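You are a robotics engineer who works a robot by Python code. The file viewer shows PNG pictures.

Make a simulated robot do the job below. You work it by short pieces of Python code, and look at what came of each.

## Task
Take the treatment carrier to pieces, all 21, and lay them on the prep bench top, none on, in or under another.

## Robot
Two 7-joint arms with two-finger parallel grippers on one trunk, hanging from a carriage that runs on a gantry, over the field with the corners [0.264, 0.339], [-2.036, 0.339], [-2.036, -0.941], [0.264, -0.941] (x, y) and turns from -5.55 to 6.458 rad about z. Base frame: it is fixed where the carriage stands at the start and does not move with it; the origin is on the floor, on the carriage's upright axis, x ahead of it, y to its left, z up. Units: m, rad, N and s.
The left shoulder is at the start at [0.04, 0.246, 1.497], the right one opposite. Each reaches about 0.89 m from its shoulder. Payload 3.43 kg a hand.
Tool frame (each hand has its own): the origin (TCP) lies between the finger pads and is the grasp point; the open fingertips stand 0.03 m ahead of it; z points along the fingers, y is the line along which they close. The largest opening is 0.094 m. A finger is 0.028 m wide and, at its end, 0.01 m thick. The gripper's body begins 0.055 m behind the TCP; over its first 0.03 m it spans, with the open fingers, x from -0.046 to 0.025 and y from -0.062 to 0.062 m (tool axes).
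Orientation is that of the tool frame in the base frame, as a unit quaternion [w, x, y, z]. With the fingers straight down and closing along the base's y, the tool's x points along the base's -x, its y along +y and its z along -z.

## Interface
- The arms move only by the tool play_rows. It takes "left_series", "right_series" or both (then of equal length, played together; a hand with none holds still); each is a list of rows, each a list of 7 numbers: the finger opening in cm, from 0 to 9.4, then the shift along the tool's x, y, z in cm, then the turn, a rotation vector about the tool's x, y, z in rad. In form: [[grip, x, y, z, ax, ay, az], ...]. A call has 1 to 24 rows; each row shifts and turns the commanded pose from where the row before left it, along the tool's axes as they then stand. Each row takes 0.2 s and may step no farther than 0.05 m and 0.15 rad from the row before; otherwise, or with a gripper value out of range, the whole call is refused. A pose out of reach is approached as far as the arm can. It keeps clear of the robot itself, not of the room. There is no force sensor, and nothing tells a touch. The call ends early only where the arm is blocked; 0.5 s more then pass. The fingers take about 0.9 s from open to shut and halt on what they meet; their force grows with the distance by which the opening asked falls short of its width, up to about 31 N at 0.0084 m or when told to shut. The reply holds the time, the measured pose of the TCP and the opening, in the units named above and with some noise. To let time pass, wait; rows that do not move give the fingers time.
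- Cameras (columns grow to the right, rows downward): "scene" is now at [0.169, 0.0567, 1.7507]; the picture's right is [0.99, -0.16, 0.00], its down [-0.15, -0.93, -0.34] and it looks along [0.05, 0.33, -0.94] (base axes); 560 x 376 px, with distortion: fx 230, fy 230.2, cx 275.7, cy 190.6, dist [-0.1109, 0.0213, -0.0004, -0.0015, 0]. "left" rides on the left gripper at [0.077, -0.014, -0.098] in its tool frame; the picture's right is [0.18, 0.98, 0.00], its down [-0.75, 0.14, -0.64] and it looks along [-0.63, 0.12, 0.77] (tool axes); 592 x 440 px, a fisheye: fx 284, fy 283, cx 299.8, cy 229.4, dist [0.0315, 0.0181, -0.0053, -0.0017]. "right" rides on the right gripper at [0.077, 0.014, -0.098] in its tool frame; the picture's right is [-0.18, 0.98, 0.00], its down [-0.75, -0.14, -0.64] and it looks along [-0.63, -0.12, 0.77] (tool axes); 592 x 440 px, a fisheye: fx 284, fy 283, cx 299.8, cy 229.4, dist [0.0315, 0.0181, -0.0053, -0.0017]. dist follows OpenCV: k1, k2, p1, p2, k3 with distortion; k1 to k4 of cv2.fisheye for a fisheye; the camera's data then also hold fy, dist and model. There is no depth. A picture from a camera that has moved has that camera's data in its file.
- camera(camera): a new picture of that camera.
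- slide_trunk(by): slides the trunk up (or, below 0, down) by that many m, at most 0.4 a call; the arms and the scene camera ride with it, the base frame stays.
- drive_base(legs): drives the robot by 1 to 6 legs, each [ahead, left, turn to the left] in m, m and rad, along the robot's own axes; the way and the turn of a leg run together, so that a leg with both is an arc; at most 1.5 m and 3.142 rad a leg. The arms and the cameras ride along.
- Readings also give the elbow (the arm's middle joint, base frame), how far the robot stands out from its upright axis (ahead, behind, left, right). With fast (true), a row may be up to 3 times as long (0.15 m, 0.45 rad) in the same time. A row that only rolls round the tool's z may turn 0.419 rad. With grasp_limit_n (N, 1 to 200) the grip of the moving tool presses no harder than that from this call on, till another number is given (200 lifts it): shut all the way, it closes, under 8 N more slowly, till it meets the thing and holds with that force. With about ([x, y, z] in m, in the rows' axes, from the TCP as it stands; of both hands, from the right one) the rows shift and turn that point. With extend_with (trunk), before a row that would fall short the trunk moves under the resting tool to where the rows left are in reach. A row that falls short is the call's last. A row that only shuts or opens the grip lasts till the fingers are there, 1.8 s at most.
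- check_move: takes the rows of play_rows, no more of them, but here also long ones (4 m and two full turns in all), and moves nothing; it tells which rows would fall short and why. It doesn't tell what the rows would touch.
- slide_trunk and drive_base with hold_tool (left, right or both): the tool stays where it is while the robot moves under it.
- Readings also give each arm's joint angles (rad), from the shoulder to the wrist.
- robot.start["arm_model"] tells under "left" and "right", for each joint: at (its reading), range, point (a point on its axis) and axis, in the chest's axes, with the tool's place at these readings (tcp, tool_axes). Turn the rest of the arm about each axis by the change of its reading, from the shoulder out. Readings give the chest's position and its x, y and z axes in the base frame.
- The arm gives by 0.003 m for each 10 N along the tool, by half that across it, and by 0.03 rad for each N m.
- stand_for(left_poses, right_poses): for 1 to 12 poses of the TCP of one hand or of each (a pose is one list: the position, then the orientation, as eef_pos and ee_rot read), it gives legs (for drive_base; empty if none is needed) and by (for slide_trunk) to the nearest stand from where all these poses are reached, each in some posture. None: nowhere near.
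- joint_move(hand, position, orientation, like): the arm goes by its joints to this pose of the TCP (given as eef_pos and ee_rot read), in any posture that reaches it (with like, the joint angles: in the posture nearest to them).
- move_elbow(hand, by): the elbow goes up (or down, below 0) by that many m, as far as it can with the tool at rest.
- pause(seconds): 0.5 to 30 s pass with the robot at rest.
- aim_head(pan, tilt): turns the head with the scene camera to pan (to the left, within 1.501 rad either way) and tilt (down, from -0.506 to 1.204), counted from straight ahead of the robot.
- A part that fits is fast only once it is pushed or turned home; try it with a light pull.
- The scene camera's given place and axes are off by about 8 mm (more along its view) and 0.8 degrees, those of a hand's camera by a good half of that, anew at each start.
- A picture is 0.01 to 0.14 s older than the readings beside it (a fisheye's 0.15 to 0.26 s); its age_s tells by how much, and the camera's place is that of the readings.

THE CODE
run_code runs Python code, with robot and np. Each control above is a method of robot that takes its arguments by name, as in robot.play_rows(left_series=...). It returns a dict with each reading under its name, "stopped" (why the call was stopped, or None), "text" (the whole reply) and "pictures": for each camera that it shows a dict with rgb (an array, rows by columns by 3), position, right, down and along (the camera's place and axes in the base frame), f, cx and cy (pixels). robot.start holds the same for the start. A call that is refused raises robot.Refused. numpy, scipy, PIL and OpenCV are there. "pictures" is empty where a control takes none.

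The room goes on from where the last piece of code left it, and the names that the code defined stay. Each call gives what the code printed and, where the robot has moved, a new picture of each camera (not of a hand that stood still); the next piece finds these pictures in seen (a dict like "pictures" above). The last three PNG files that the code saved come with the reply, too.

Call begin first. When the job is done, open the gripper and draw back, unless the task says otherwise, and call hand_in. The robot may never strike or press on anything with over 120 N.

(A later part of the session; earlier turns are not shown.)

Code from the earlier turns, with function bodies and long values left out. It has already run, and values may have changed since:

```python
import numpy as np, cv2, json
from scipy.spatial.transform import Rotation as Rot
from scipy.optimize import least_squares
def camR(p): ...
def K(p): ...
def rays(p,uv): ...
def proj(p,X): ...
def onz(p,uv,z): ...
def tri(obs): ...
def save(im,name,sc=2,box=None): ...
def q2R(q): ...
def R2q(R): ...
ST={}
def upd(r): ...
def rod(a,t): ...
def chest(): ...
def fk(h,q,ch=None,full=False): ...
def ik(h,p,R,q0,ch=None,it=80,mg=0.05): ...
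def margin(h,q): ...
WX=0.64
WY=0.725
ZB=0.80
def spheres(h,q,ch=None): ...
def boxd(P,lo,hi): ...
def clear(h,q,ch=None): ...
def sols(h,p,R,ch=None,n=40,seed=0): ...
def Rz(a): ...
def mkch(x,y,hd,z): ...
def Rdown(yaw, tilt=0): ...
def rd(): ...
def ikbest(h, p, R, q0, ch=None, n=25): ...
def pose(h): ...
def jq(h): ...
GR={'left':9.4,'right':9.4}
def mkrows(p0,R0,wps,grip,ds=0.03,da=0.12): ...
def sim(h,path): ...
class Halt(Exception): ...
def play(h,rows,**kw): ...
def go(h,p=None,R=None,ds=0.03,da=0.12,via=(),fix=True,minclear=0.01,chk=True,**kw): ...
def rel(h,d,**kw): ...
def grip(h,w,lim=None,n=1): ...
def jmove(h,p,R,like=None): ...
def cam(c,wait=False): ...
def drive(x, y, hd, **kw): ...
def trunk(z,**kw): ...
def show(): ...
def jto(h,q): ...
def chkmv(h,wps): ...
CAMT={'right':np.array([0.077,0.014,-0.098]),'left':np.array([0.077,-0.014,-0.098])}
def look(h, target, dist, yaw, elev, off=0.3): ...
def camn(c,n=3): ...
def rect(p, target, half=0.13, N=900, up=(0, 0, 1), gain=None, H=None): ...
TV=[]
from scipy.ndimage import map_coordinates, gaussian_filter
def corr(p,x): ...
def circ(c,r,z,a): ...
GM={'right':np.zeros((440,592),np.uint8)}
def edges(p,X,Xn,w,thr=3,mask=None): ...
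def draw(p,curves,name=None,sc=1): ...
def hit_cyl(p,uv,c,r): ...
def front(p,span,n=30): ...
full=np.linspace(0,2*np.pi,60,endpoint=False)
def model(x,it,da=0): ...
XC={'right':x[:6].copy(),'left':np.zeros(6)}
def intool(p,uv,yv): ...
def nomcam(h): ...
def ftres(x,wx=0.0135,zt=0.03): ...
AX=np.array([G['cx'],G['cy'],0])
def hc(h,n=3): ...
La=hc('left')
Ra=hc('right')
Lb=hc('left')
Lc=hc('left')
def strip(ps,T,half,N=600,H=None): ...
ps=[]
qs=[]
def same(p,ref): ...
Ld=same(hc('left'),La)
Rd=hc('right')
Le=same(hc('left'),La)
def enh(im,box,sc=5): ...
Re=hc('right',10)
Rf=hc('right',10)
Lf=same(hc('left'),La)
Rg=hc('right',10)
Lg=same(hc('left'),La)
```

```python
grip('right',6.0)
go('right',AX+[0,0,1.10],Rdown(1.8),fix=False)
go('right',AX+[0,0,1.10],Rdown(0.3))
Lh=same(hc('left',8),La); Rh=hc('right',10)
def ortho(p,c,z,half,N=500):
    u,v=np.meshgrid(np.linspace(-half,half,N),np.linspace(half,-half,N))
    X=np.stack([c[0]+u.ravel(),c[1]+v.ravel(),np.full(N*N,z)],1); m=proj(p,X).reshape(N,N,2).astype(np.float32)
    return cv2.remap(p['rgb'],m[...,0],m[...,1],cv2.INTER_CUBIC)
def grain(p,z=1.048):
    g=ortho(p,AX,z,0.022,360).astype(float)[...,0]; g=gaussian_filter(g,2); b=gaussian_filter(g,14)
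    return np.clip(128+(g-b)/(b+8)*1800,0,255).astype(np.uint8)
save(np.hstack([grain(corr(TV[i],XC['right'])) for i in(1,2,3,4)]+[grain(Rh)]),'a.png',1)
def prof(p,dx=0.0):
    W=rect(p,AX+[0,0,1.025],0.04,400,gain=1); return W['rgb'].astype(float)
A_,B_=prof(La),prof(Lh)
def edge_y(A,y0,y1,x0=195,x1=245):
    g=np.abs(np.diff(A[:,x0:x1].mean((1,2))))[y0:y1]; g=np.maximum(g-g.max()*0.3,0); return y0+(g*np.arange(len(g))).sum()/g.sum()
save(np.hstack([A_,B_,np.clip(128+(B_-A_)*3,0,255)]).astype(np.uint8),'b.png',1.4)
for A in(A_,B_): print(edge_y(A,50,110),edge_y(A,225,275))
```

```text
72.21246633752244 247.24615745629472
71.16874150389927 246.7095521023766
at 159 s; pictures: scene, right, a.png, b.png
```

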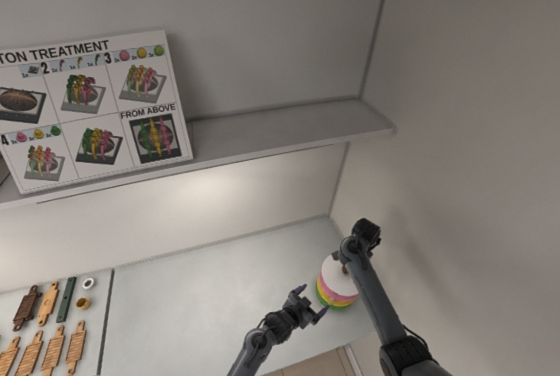

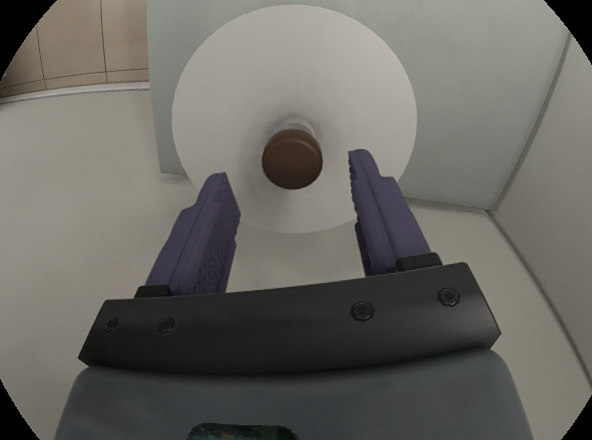

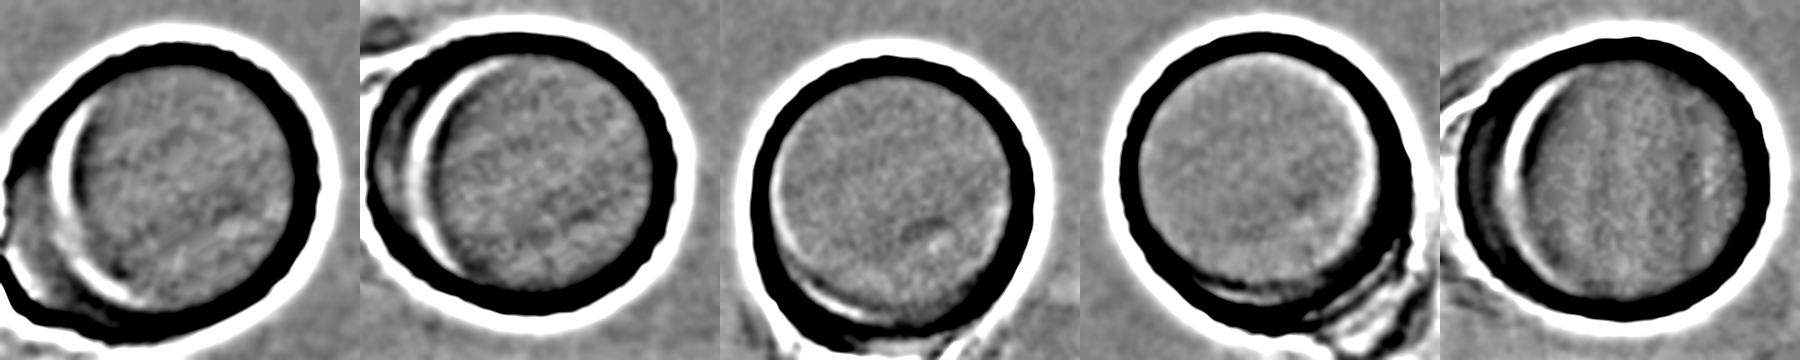

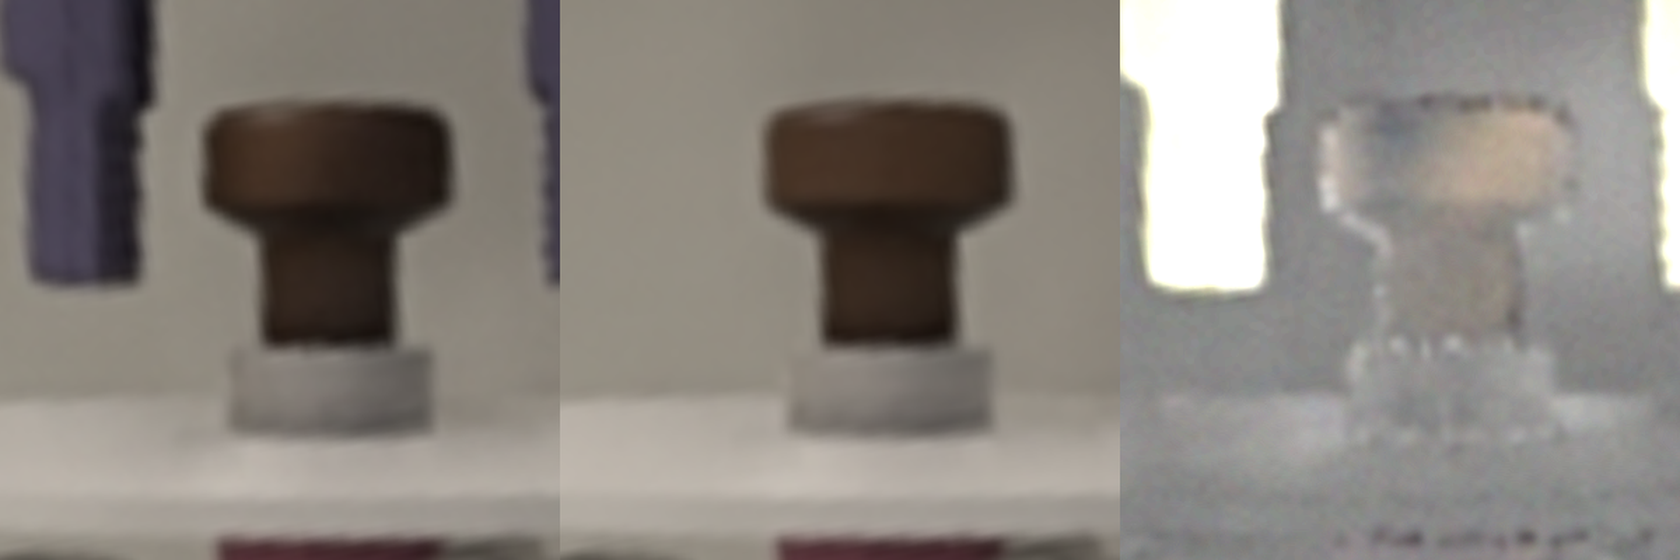

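```python
save(np.hstack([grain(p) for p in(Ra,Rd,Re,Rf,Rg)]),'b.png',1)
go('right',AX+[0,0,1.054],Rdown(0.3),ds=0.015)
print(grip('right',0,lim=4)); play('right',[[0,0,0,0,0,0,0]]*4); print(ST['right_opening'],pose('right')[0])
Lb=same(hc('left'),La)
play('right',[[0,0,0,-0.1,0,0,0]]*4); print(pose('right')[0],ST['right_opening'])
Lc=same(hc('left'),La)
save(strip([Lb,Lc],AX+[0,0,1.01],0.06),'a.png',1)
```

```text
0.0352
0.0352 [0.4821 0.3273 1.0531]
[0.4814 0.3265 1.0569] 0.0355
at 168 s; pictures: scene, right, b.png, a.png
```

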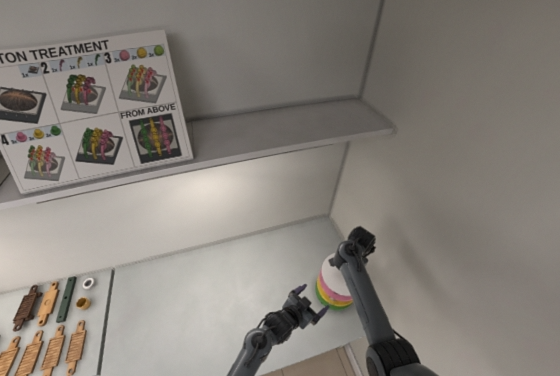

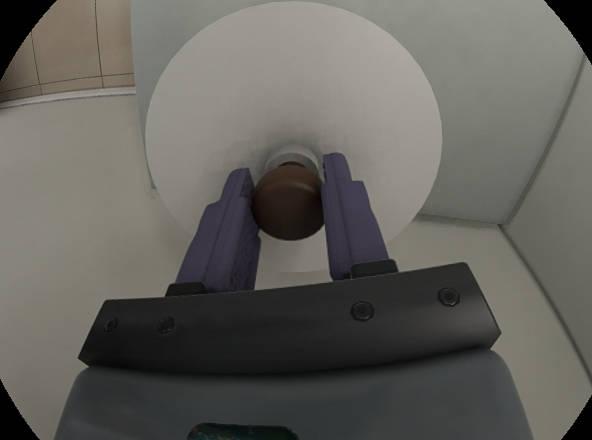

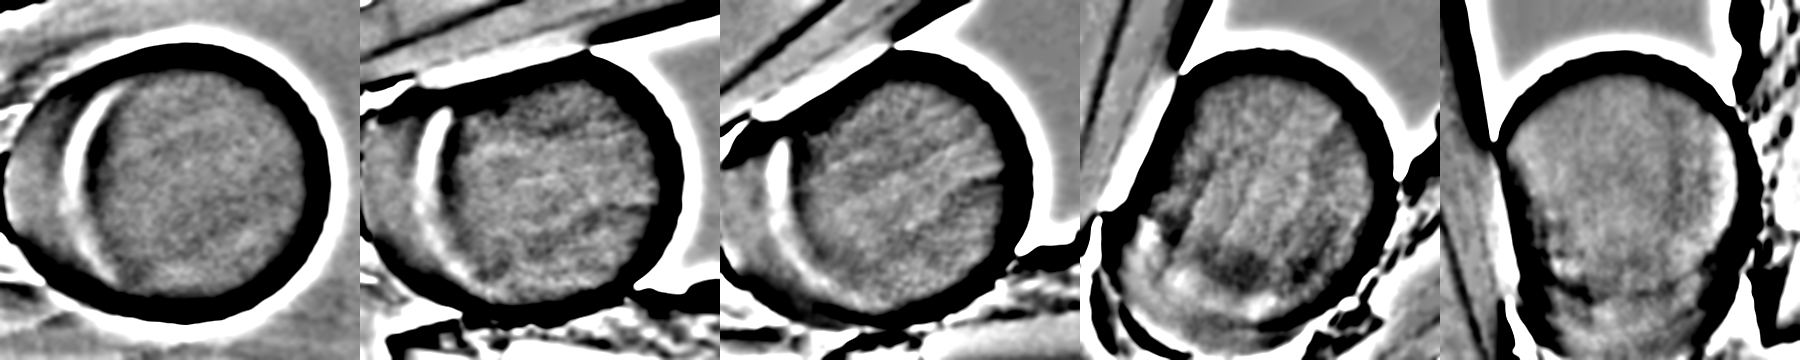

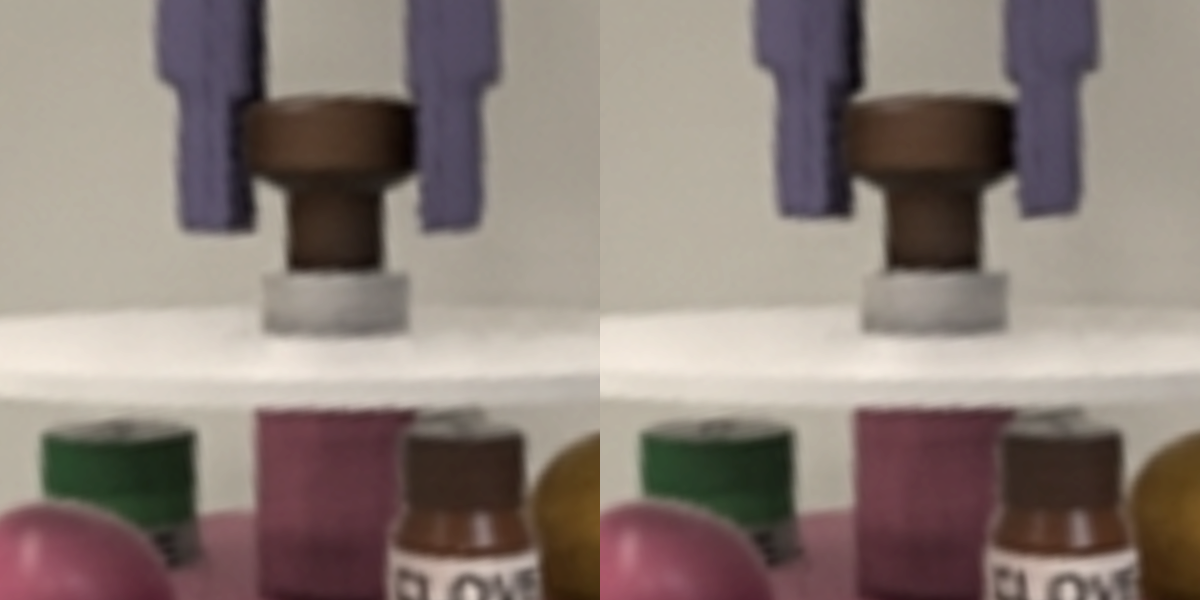

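```python
def yaw_of(R):
    return float(np.arctan2(-R[1,0],-R[0,0]))
def knobh():
    L=same(hc('left',6),La); A=prof(L); return L,A
tot=1.5
def turn(y1,rise=0.0):
    global tot
    y0=yaw_of(pose('right')[1]); n=int(np.ceil(abs(y1-y0)/0.14))
    p0,R0=pose('right')
    rows,path=mkrows(p0,R0,[(p0+[0,0,rise],Rz(y1-y0)@R0)],GR['right'],0.03,0.14)
    ok,w,mm=sim('right',path)
    if not ok or w[0]<0.01: raise Halt(str((ok,w,mm)))
    play('right',rows); return y1-y0
grip('right',0,lim=8); play('right',[[0,0,0,0,0,0,0]]*2)
tot+=turn(2.3); print(pose('right')[0],jq('right'))
grip('right',6.0); turn(-0.4); go('right',AX+[0,0,1.056],Rdown(-0.4))
L1_,A1_=knobh(); print(tot,edge_y(A1_,40,110),edge_y(A1_,225,275))
grip('right',0,lim=8); play('right',[[0,0,0,0,0,0,0]]*2)
tot+=turn(2.3); print(pose('right')[0],jq('right'))
grip('right',6.0); turn(0.3); 
L2_,A2_=knobh(); print(tot,edge_y(A2_,40,110),edge_y(A2_,225,275))
save(np.hstack([A_,A1_,A2_]).astype(np.uint8),'b.png',1.4)
```

```text
[0.4841 0.3265 1.0579] [ 0.29   0.091  0.29   1.306 -0.068 -1.614 -0.955]
3.5048905942675876 69.4789429314958 246.19297363857964
[0.4839 0.3254 1.057 ] [ 0.284  0.086  0.293  1.311 -0.042 -1.607 -0.983]
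6.199287788964916 67.03530703444025 245.60907883617045
at 191 s; pictures: scene, right, b.png
```

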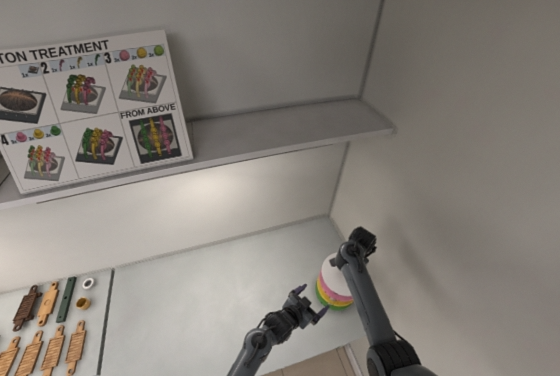

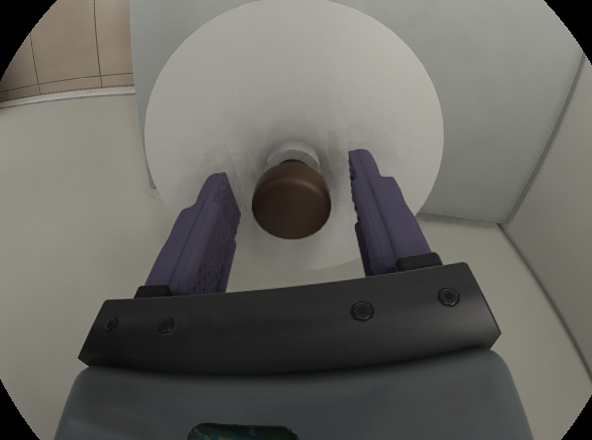

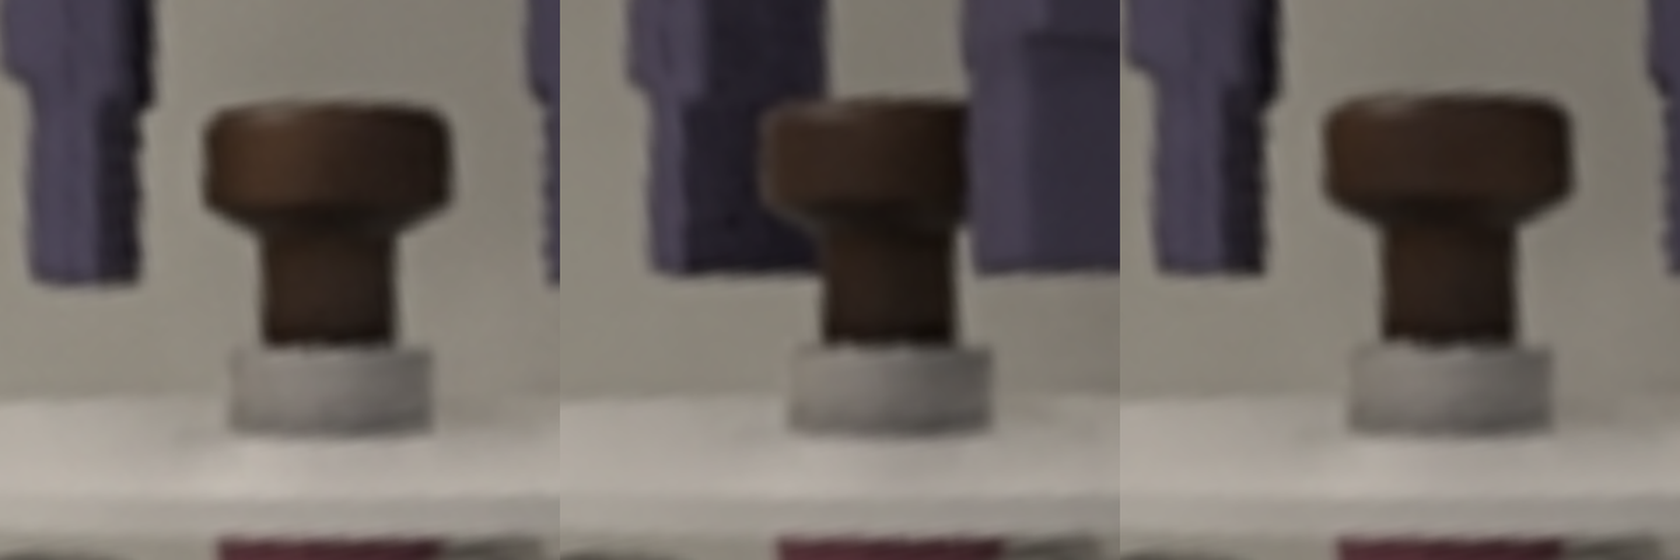

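```python
def knob_v(p):
    a=p['rgb'].astype(float)[205:260,284:300].mean((1,2)); g=np.maximum(np.diff(a),0); g=np.maximum(g-g.max()*0.4,0); return 205+(g*np.arange(len(g))).sum()/g.sum()
def stroke():
    global tot
    grip('right',6.0) if GR['right']==0 else None
    turn(-0.6); go('right',AX+[0,0,1.054+tot/6.28*0.001],Rdown(-0.6))
    L,A=knobh(); h0=edge_y(A,5,110,185,205)
    grip('right',0,lim=4); play('right',[[0,0,0,0,0,0,0]]*3)
    tot+=turn(2.5,0.0005)
    a=camn('right'); play('right',[[0,0,0,-0.1,0,0,0]]*4); b=camn('right')
    dv=knob_v(b)-knob_v(a); print('tot',round(tot,2),'h before',round(h0,1),'dv',round(dv,2),ST['right_opening'],pose('right')[0])
    return dv,a,b
for i in range(4):
    dv,a,b=stroke()
    if abs(dv)<1.8: print('maybe free'); break
L2_,A2_=knobh(); save(rect(L2_,AX+[0,0,1.01],0.06,600),'a.png',1)
save(np.hstack([a['rgb'][130:270,220:370],b['rgb'][130:270,220:370]]),'b.png',4)
```

```text
tot 9.3 h before 74.1 dv -4.16 0.0352 [0.4826 0.3272 1.0578]
tot 12.4 h before 70.5 dv -1.08 0.0348 [0.4838 0.3257 1.0577]
maybe free
at 223 s; pictures: scene, right, a.png, b.png
```

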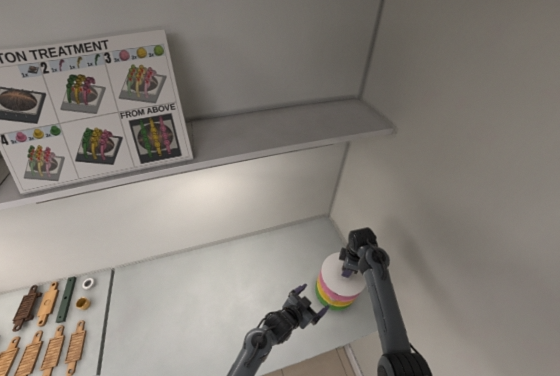

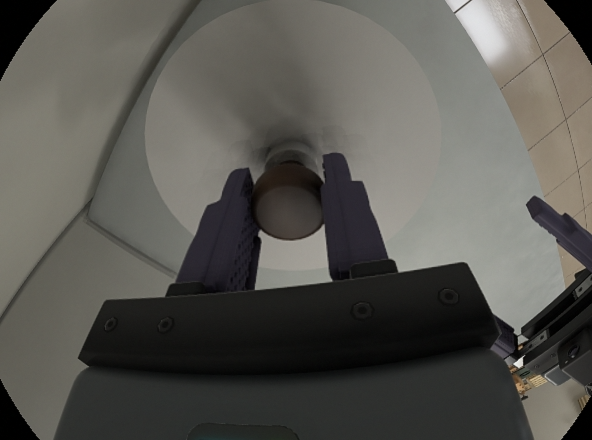

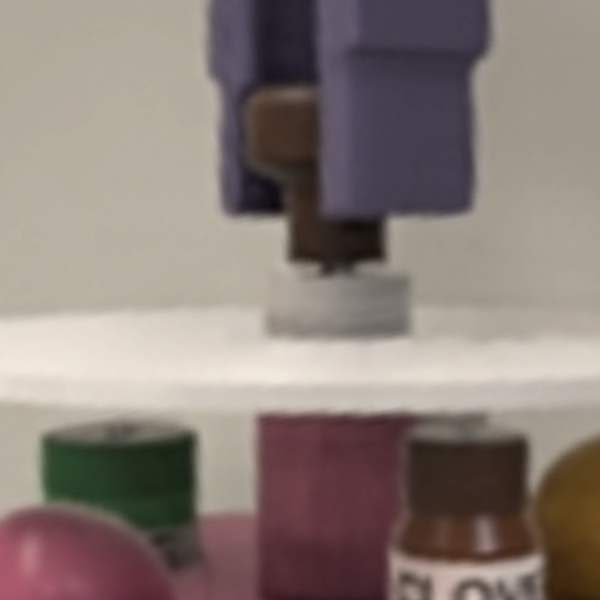

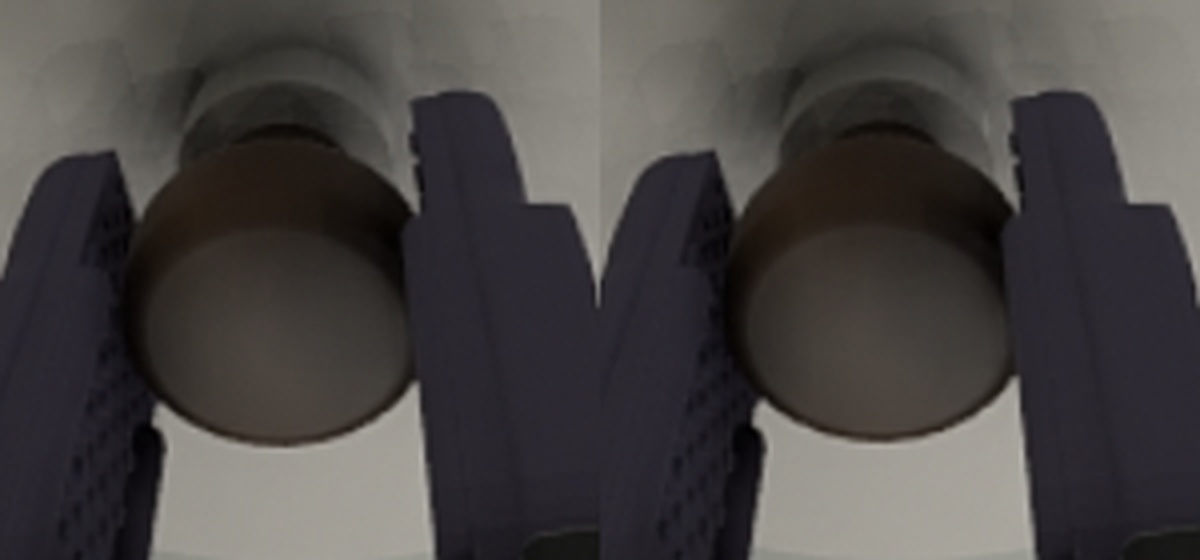

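```python
def gap():
    L,A=knobh(); col=A[:,250:265].mean((1,2))  # right part of the neck
    dark=np.where(col[170:262]<75)[0]
    yb=170+dark.max() if len(dark) else 170
    return (246-yb)*0.2,L,A
print(gap()[0])
def stroke():
    global tot
    if GR['right']==0: grip('right',6.0)
    turn(-0.6); go('right',AX+[0,0,1.054+tot/6.28*0.001],Rdown(-0.6))
    grip('right',0,lim=4); play('right',[[0,0,0,0,0,0,0]]*3)
    tot+=turn(2.5,0.0005)
    g0=gap()[0]; play('right',[[0,0,0,-0.08,0,0,0]]*3); g1,L,A=gap()
    print('tot',round(tot,2),'gap',round(g0,1),round(g1,1),ST['right_opening'],pose('right')[0])
    return g0,g1,A
As=[]
for i in range(4):
    g0,g1,A=stroke(); As.append(A)
    if g1-g0>0.9 or g1>tot/6.28+1.5: print('maybe free'); break
save(np.hstack(As).astype(np.uint8),'b.png',1.1)
```

```text
1.0
tot 15.5 gap 2.2 2.2 0.0351 [0.4841 0.3275 1.0582]
tot 18.6 gap 3.0 3.2 0.0352 [0.483  0.3259 1.0576]
tot 21.7 gap 3.0 3.2 0.0353 [0.4827 0.3258 1.0577]
tot 24.8 gap 4.0 4.0 0.0348 [0.484  0.3267 1.0574]
at 298 s; pictures: scene, b.png
```

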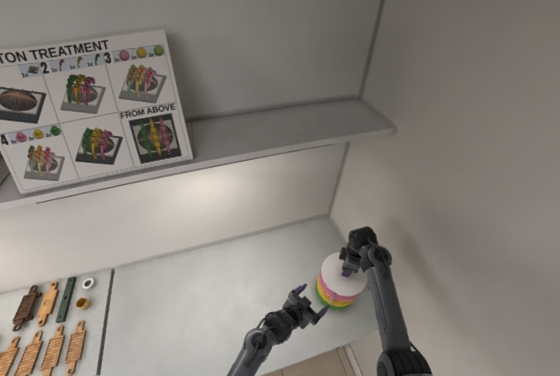

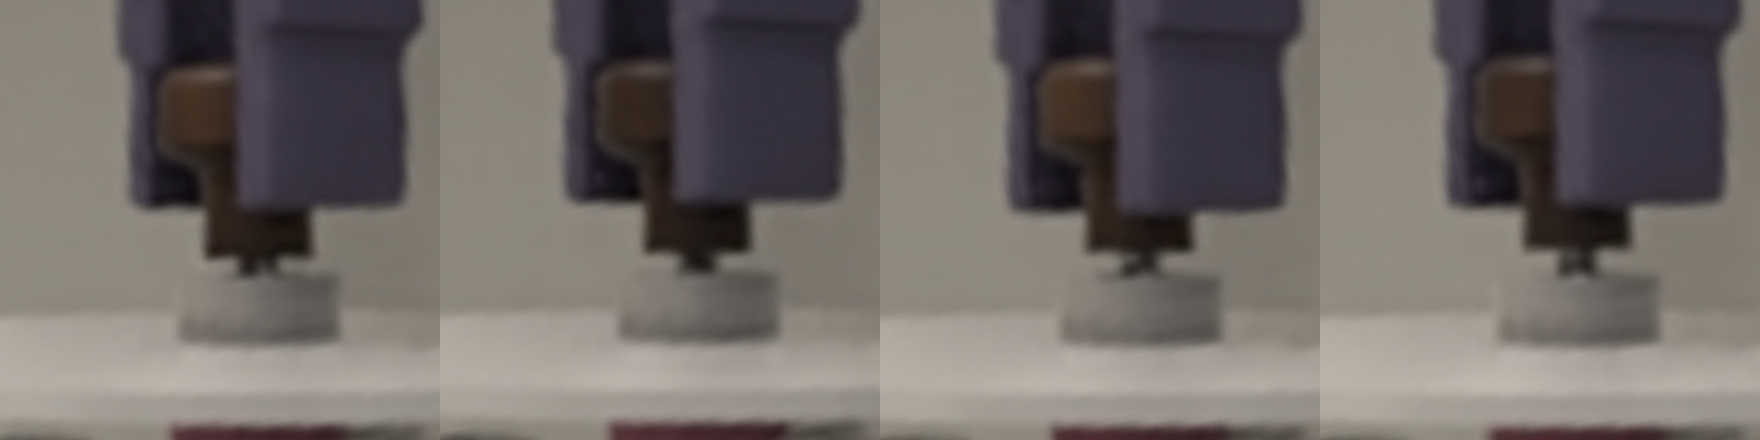

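```python
As=[]
for i in range(4):
    g0,g1,A=stroke(); As.append(A)
    if g1-g0>0.9 or g1>tot/6.28+1.3: print('maybe free'); break
save(np.hstack(As).astype(np.uint8),'b.png',1.1)
```

```text
tot 27.9 gap 4.4 5.6 0.035 [0.4832 0.3276 1.0578]
maybe free
at 315 s; pictures: scene, b.png
```

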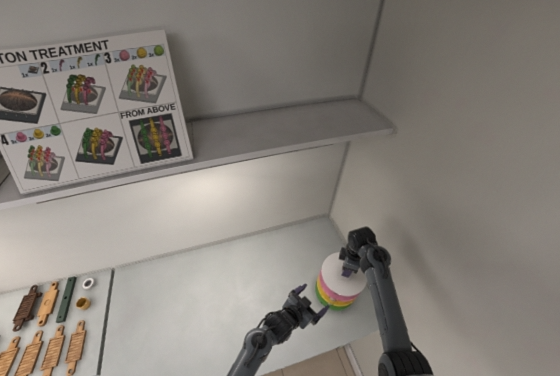

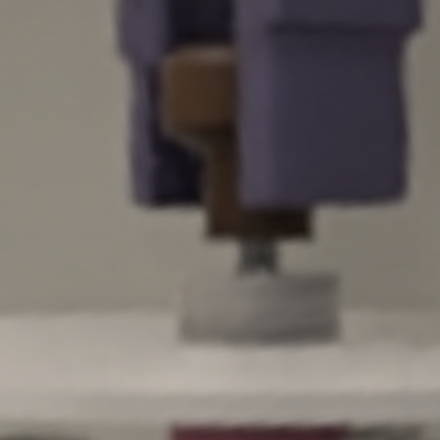

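```python
play('right',[[0,0,0,-0.1,0,0,0]]*4); g1,L1_,A=gap(); print(g1,pose('right')[0])
if g1>8:
    grip('right',0,lim=8)
    play('right',[[0,0,0,-0.2,0,0,0]]*8)
L2_=same(hc('left'),La); print(pose('right')[0],ST['right_opening'])
save(strip([L1_,L2_],AX+[0,0,1.025],0.06),'a.png',1)
```

```text
10.8 [0.4839 0.3271 1.0627]
[0.483  0.3273 1.0798] 0.0347
at 319 s; pictures: scene, right, a.png
```

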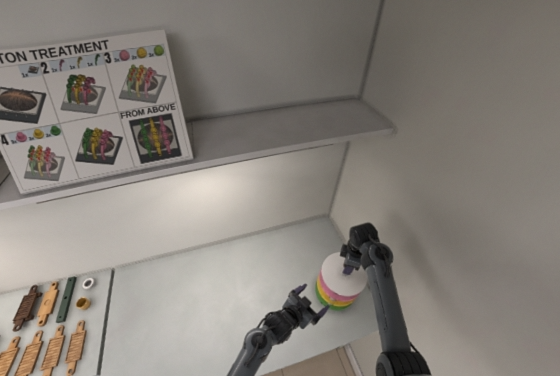

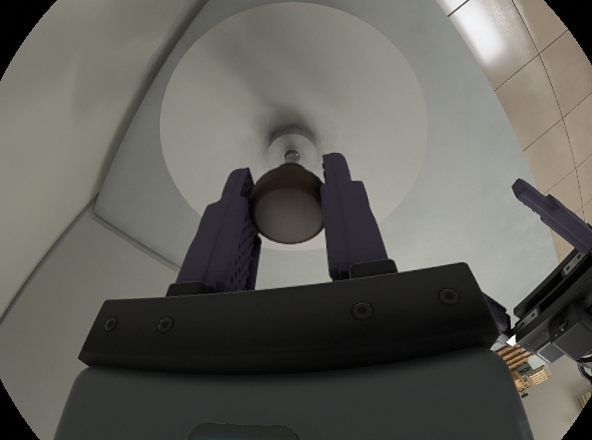

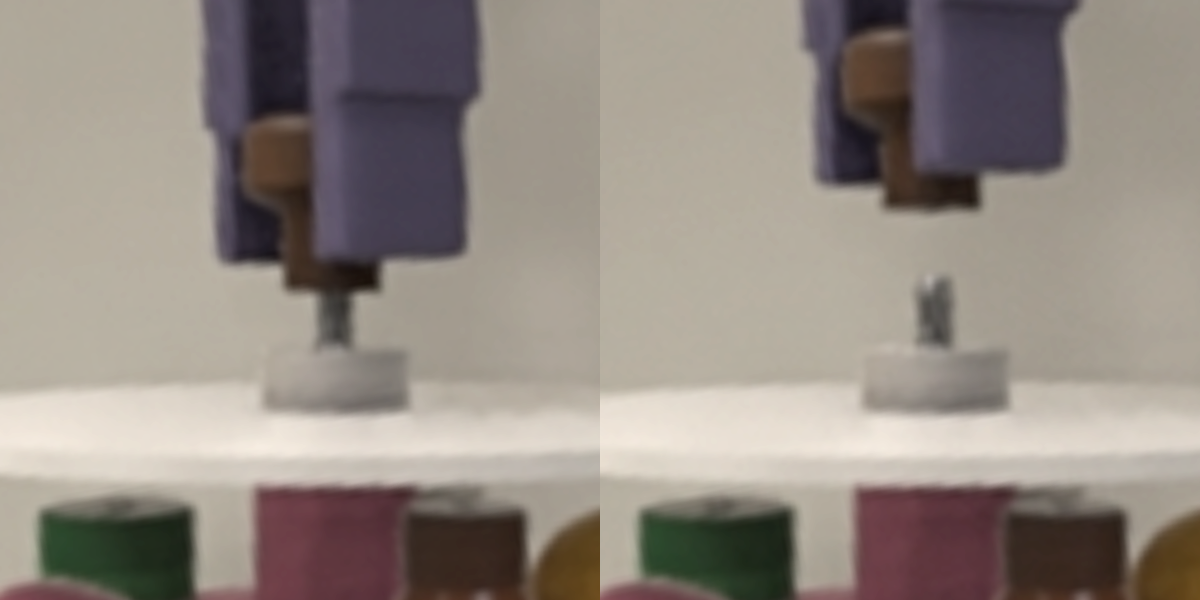

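```python
CT=[1.035]
def clear(h,q,ch=None):
    S=spheres(h,q,ch);P=S[:,:3];rr=S[:,3]
    d={'wx':(WX-P[:,0]-rr).min(),'wy':(WY-P[:,1]-rr).min(),'shelf':(boxd(P,[-1.5,0.5,1.46],[0.7,0.8,1.9])-rr).min(),'bench':(boxd(P,[-1.7,0.11,0],[0.7,0.8,ZB])-rr).min()}
    dr=np.maximum(0,np.linalg.norm(P[:11,:2]-AX[:2],axis=1)-0.09); d['carrier']=(np.hypot(dr,np.maximum(0,P[:11,2]-CT[0]))-rr[:11]).min()
    k=min(d,key=d.get); return float(d[k]),k
def crel(v):
    cp,cR=chest(); return cp+cR@np.array(v,float)
def parkL():
    go('left',crel([0.46,0.30,-0.44]),Rdown(ST['robot x, y, heading'][2],0.6),fix=False)
rel('right',[0,0,0.03])
parkL()
go('right',[0.30,0.33,1.11],Rdown(np.pi/2),fix=False)
drive(-0.02,0.04,np.pi/2)
trunk(1.47)
K_=np.array([0.32,0.58,0])
go('right',K_+[0,0,0.90],Rdown(np.pi/2))
go('right',K_+[0,0,0.8465],Rdown(np.pi/2),ds=0.015)
p,R=look('left',K_+[0,0,0.82],0.30,0.5,0.2,0.45); print(p,p+R@CAMT['left'])
go('left',p,R); show()
Lk=hc('left',5); save(rect(Lk,K_+[0,0,0.82],0.05,700),'a.png',1)
```

```text
[0.1646 0.5111 0.8816] [0.062  0.439  0.8796]
left [0.1636 0.5117 0.8816] open 0.0939 q [ 0.36  -0.166 -0.808  0.798 -0.321 -0.22   0.026] clear (0.046399139277527285, 'bench')
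right [0.3205 0.5797 0.8483] open 0.0347 q [ 0.475 -0.014  0.314  0.801  0.459 -1.222 -0.696] clear (0.0933967946123502, 'bench')
base [-0.0242, 0.0431, 1.582] chest z 1.4703 t 341.7
at 342 s; pictures: scene, right, left, a.png
```

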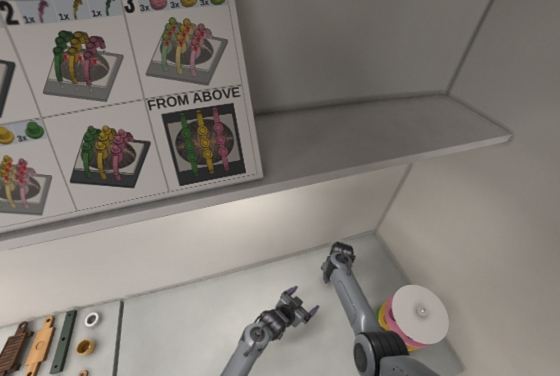

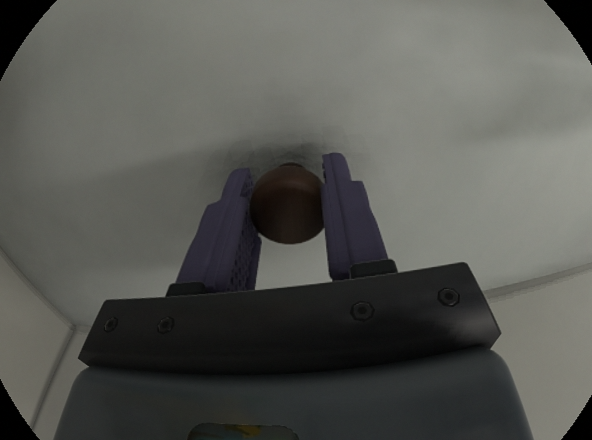

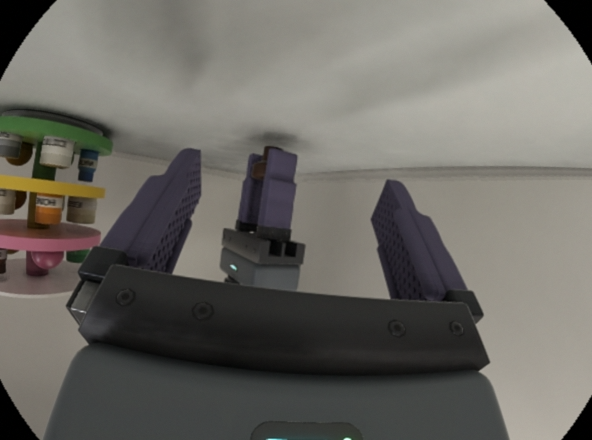

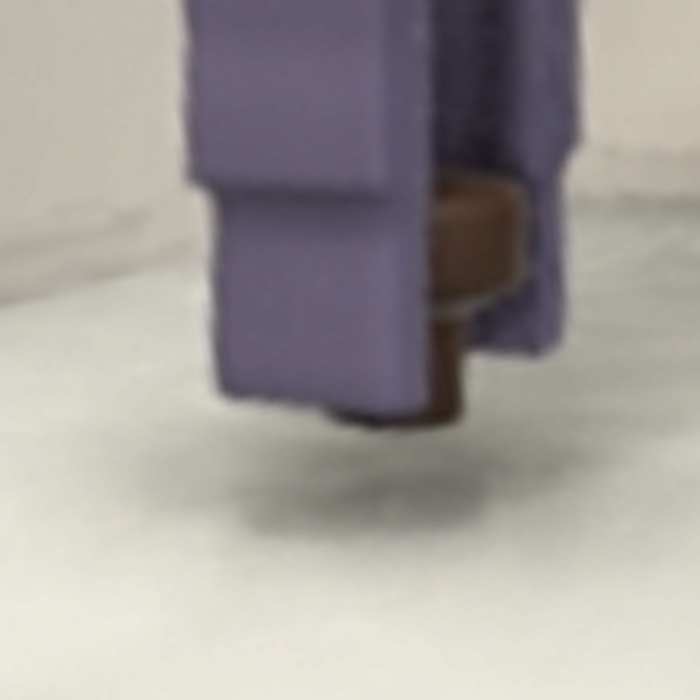

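```python
grip('right',0,lim=4)
def ybot(p):
    A=rect(same(p,Lk),K_+[0,0,0.82],0.05,700,gain=1)['rgb'].astype(float)
    c=A[400:600,436:452].mean((1,2)); g=np.maximum(np.diff(gaussian_filter(c,1.5)),0); g=np.maximum(g-g.max()*0.5,0)
    return 400+(g*np.arange(len(g))).sum()/g.sum(),A
ims=[]
y,A=ybot(camn('left')); print(0,pose('right')[0][2],round(y,1)); yp=y
for k,dz in enumerate([0.4,0.3,0.15,0.15,0.15,0.1,0.1]):
    play('right',[[0,0,0,dz,0,0,0]]); y,A=ybot(camn('left')); print(dz,pose('right')[0][2],round(y,1),'moved mm',round((y-yp)/7,2)); ims.append(A[300:600,250:550])
    if k>1 and (y-yp)/7<dz*10*0.25: break
    yp=y
save(np.clip(np.hstack(ims[-5:])*1.3,0,255).astype(np.uint8),'a.png',1.2)
```

```text
0 0.8499 424.9
0.4 0.8457 452.7 moved mm 3.97
0.3 0.8421 481.8 moved mm 4.16
0.15 0.8396 480.5 moved mm -0.18
at 347 s; pictures: scene, right, a.png
```

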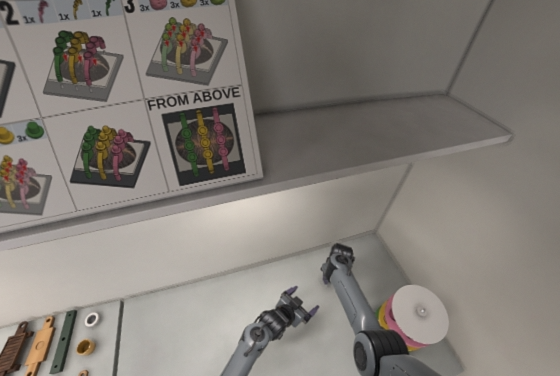

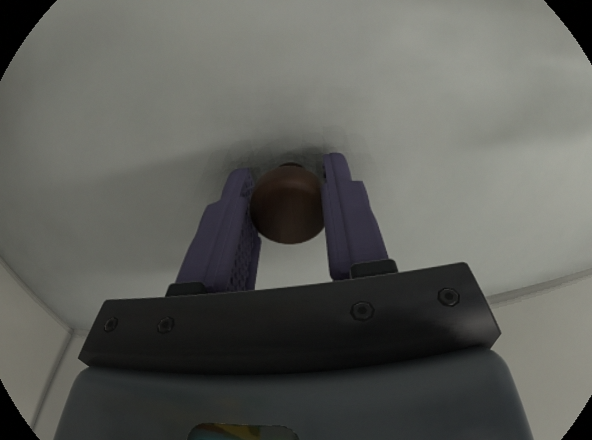

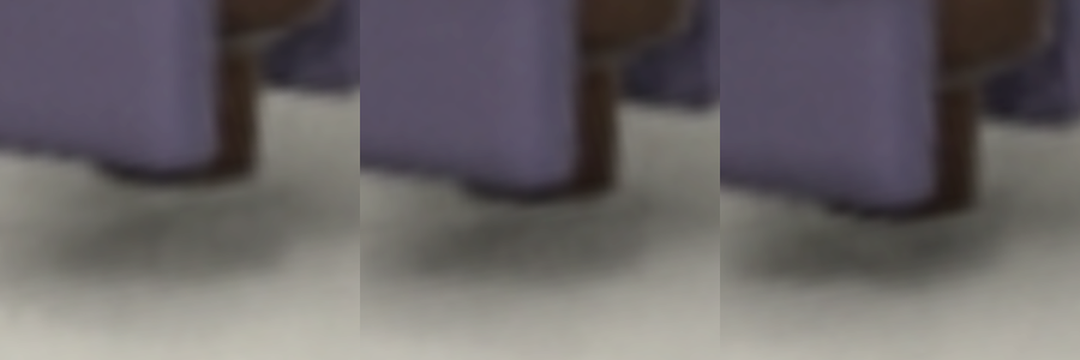

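```python
def shift(A,B,box):
    a=A[box[1]:box[3],box[0]:box[2]].astype(np.float32); m=25
    b=B[box[1]-m:box[3]+m,box[0]-m:box[2]+m].astype(np.float32)
    r_=cv2.matchTemplate(b,a,cv2.TM_CCOEFF_NORMED); j=np.unravel_index(r_.argmax(),r_.shape); return j[1]-m,j[0]-m
ims=[A[300:600,250:550]]; Ap=A
for k in range(5):
    play('right',[[0,0,0,0.1,0,0,0]]); y,A=ybot(camn('left'))
    sk=shift(Ap,A,(445,220,540,380)); sf=shift(Ap,A,(170,200,330,470))
    print(pose('right')[0][2],'knob',np.array(sk)/7,'finger',np.array(sf)/7); ims.append(A[300:600,250:550]); Ap=A
    if sk[1]/7<0.3 and k>0: break
save(np.clip(np.hstack(ims[-5:])*1.3,0,255).astype(np.uint8),'a.png',1.2)
```

```text
0.8401 knob [0.1429 1.1429] finger [0.1429 1.1429]
0.8378 knob [0.5714 1.7143] finger [0.8571 1.7143]
0.8366 knob [-0.5714  1.1429] finger [-0.8571  1.1429]
0.8358 knob [-0.1429  0.2857] finger [-0.1429  0.7143]
at 351 s; pictures: scene, right, a.png
```

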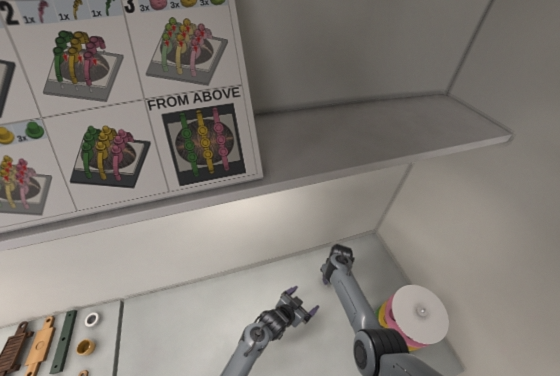

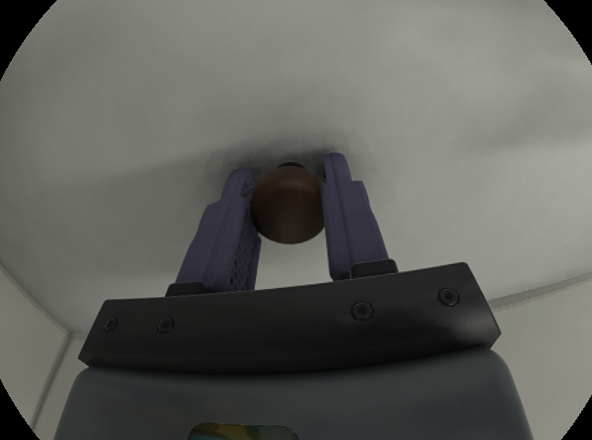

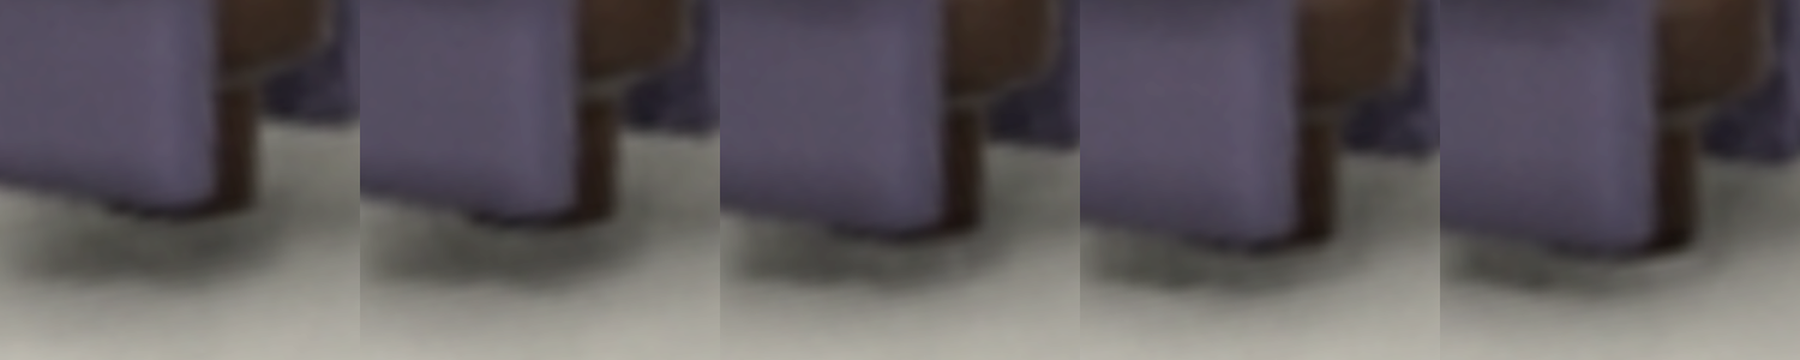

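```python
grip('right',5.5); rel('right',[0,0,0.06],ds=0.02)
Lk2=hc('left'); save(rect(Lk2,K_+[0,0,0.82],0.05,600),'a.png',1)
PL={'knob':K_.copy()}
go('left',pose('left')[0]+[-0.05,-0.03,0.08],fix=False); parkL()
go('right',[0.28,0.56,1.0],fix=False)
trunk(1.58)
drive(0.10,-0.19,np.pi/2)
go('right',AX+[0,0,1.11],Rdown(np.pi/2))
Rl=hc('right'); 
def fitcirc(p,c,r,z,ws=(8,5,3),fitr=False,span=None,mask=GM['right']):
    x=np.array([c[0],c[1],r]); a=full if span is None else span
    for w in ws:
        e,n,ok=edges(p,circ(x,x[2],z,a),circ(x,x[2],z,a+.01),w,3,mask)
        f=lambda x:np.r_[((proj(p,circ(x,x[2],z,a))-e)*n).sum(1)[ok],(x[2]-r)*(100 if fitr else 1e5)]
        so=least_squares(f,x,loss='soft_l1',f_scale=0.5,x_scale=0.01); x=so.x
    return x,float(np.median(np.abs(so.fun))),int(ok.sum())
print(fitcirc(Rl,AX,0.0895,1.003,fitr=True))
im=ortho(Rl,AX,1.016,0.025,500); cv2.line(im,(250,0),(250,500),(255,0,0)); cv2.line(im,(0,250),(500,250),(255,0,0)); save(im,'b.png',1)
show()
```

```text
(array([0.4836, 0.325 , 0.0888]), 0.20510950933546843, 46)
left [-0.2072  0.2657  1.1424] open 0.0939 q [-0.178  0.394  0.051  2.    -0.723 -1.086  0.911] clear (0.32368200017228527, 'shelf')
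right [0.4836 0.3272 1.1102] open 0.0552 q [ 0.332  0.157  0.075  1.379  0.7   -1.766 -0.799] clear (0.07576793291984454, 'wx')
base [0.0996, -0.1896, 1.576] chest z 1.5786 t 366.9
at 367 s; pictures: scene, right, left, a.png, b.png
```

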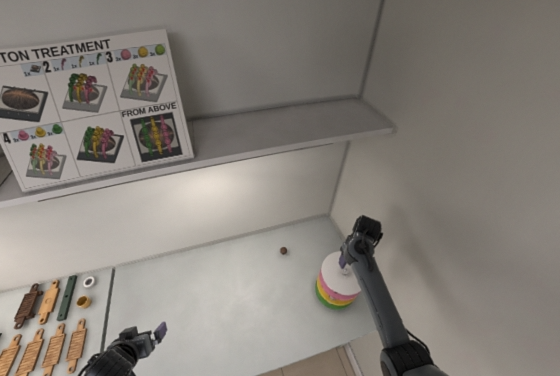

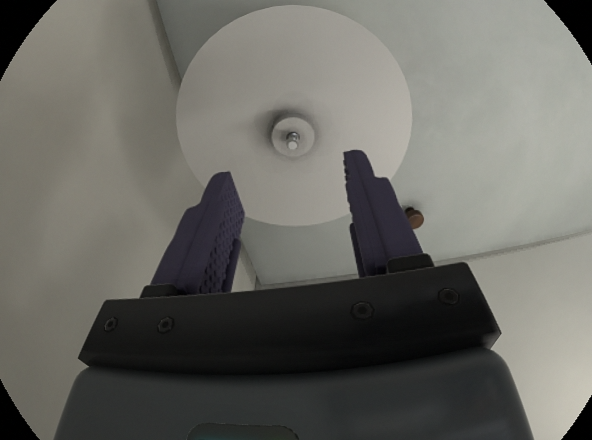

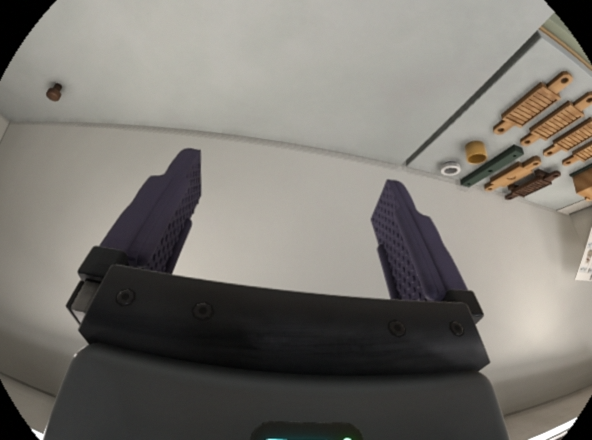

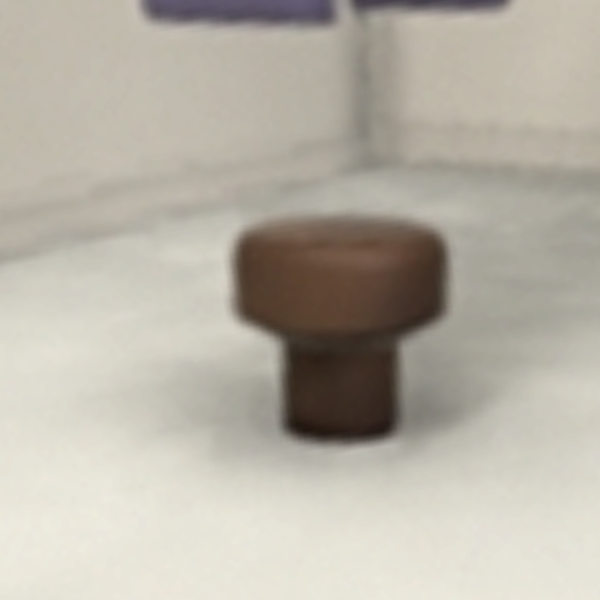

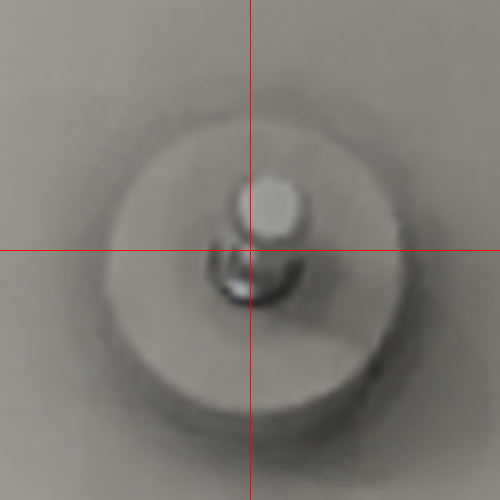

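```python
AX=np.array([0.4834,0.3256,0])
pL,RL=look('left',AX+[0,0,0.97],0.33,0.45,0.12,0.45)
go('left',pL,RL)
go('right',AX+[0,0,1.06],Rdown(0.45))
go('right',AX+[0,0,1.035],Rdown(0.45),ds=0.01)
La=hc('left')
print(grip('right',0,lim=15)); play('right',[[0,0,0,0,0,0,0]]*2); zg=pose('right')[0][2]; print(ST['right_opening'],pose('right')[0])
Lb=same(hc('left'),La)
play('right',[[0,0,0,-0.15,0,0,0]]*6); print(pose('right')[0])
Lc=same(hc('left'),La)
save(strip([La,Lb,Lc],AX+[0,0,1.0],0.11),'a.png',1)
```

```text
0.0297
0.0297 [0.4826 0.3261 1.0343]
[0.4834 0.3252 1.0418]
at 381 s; pictures: scene, right, left, a.png
```

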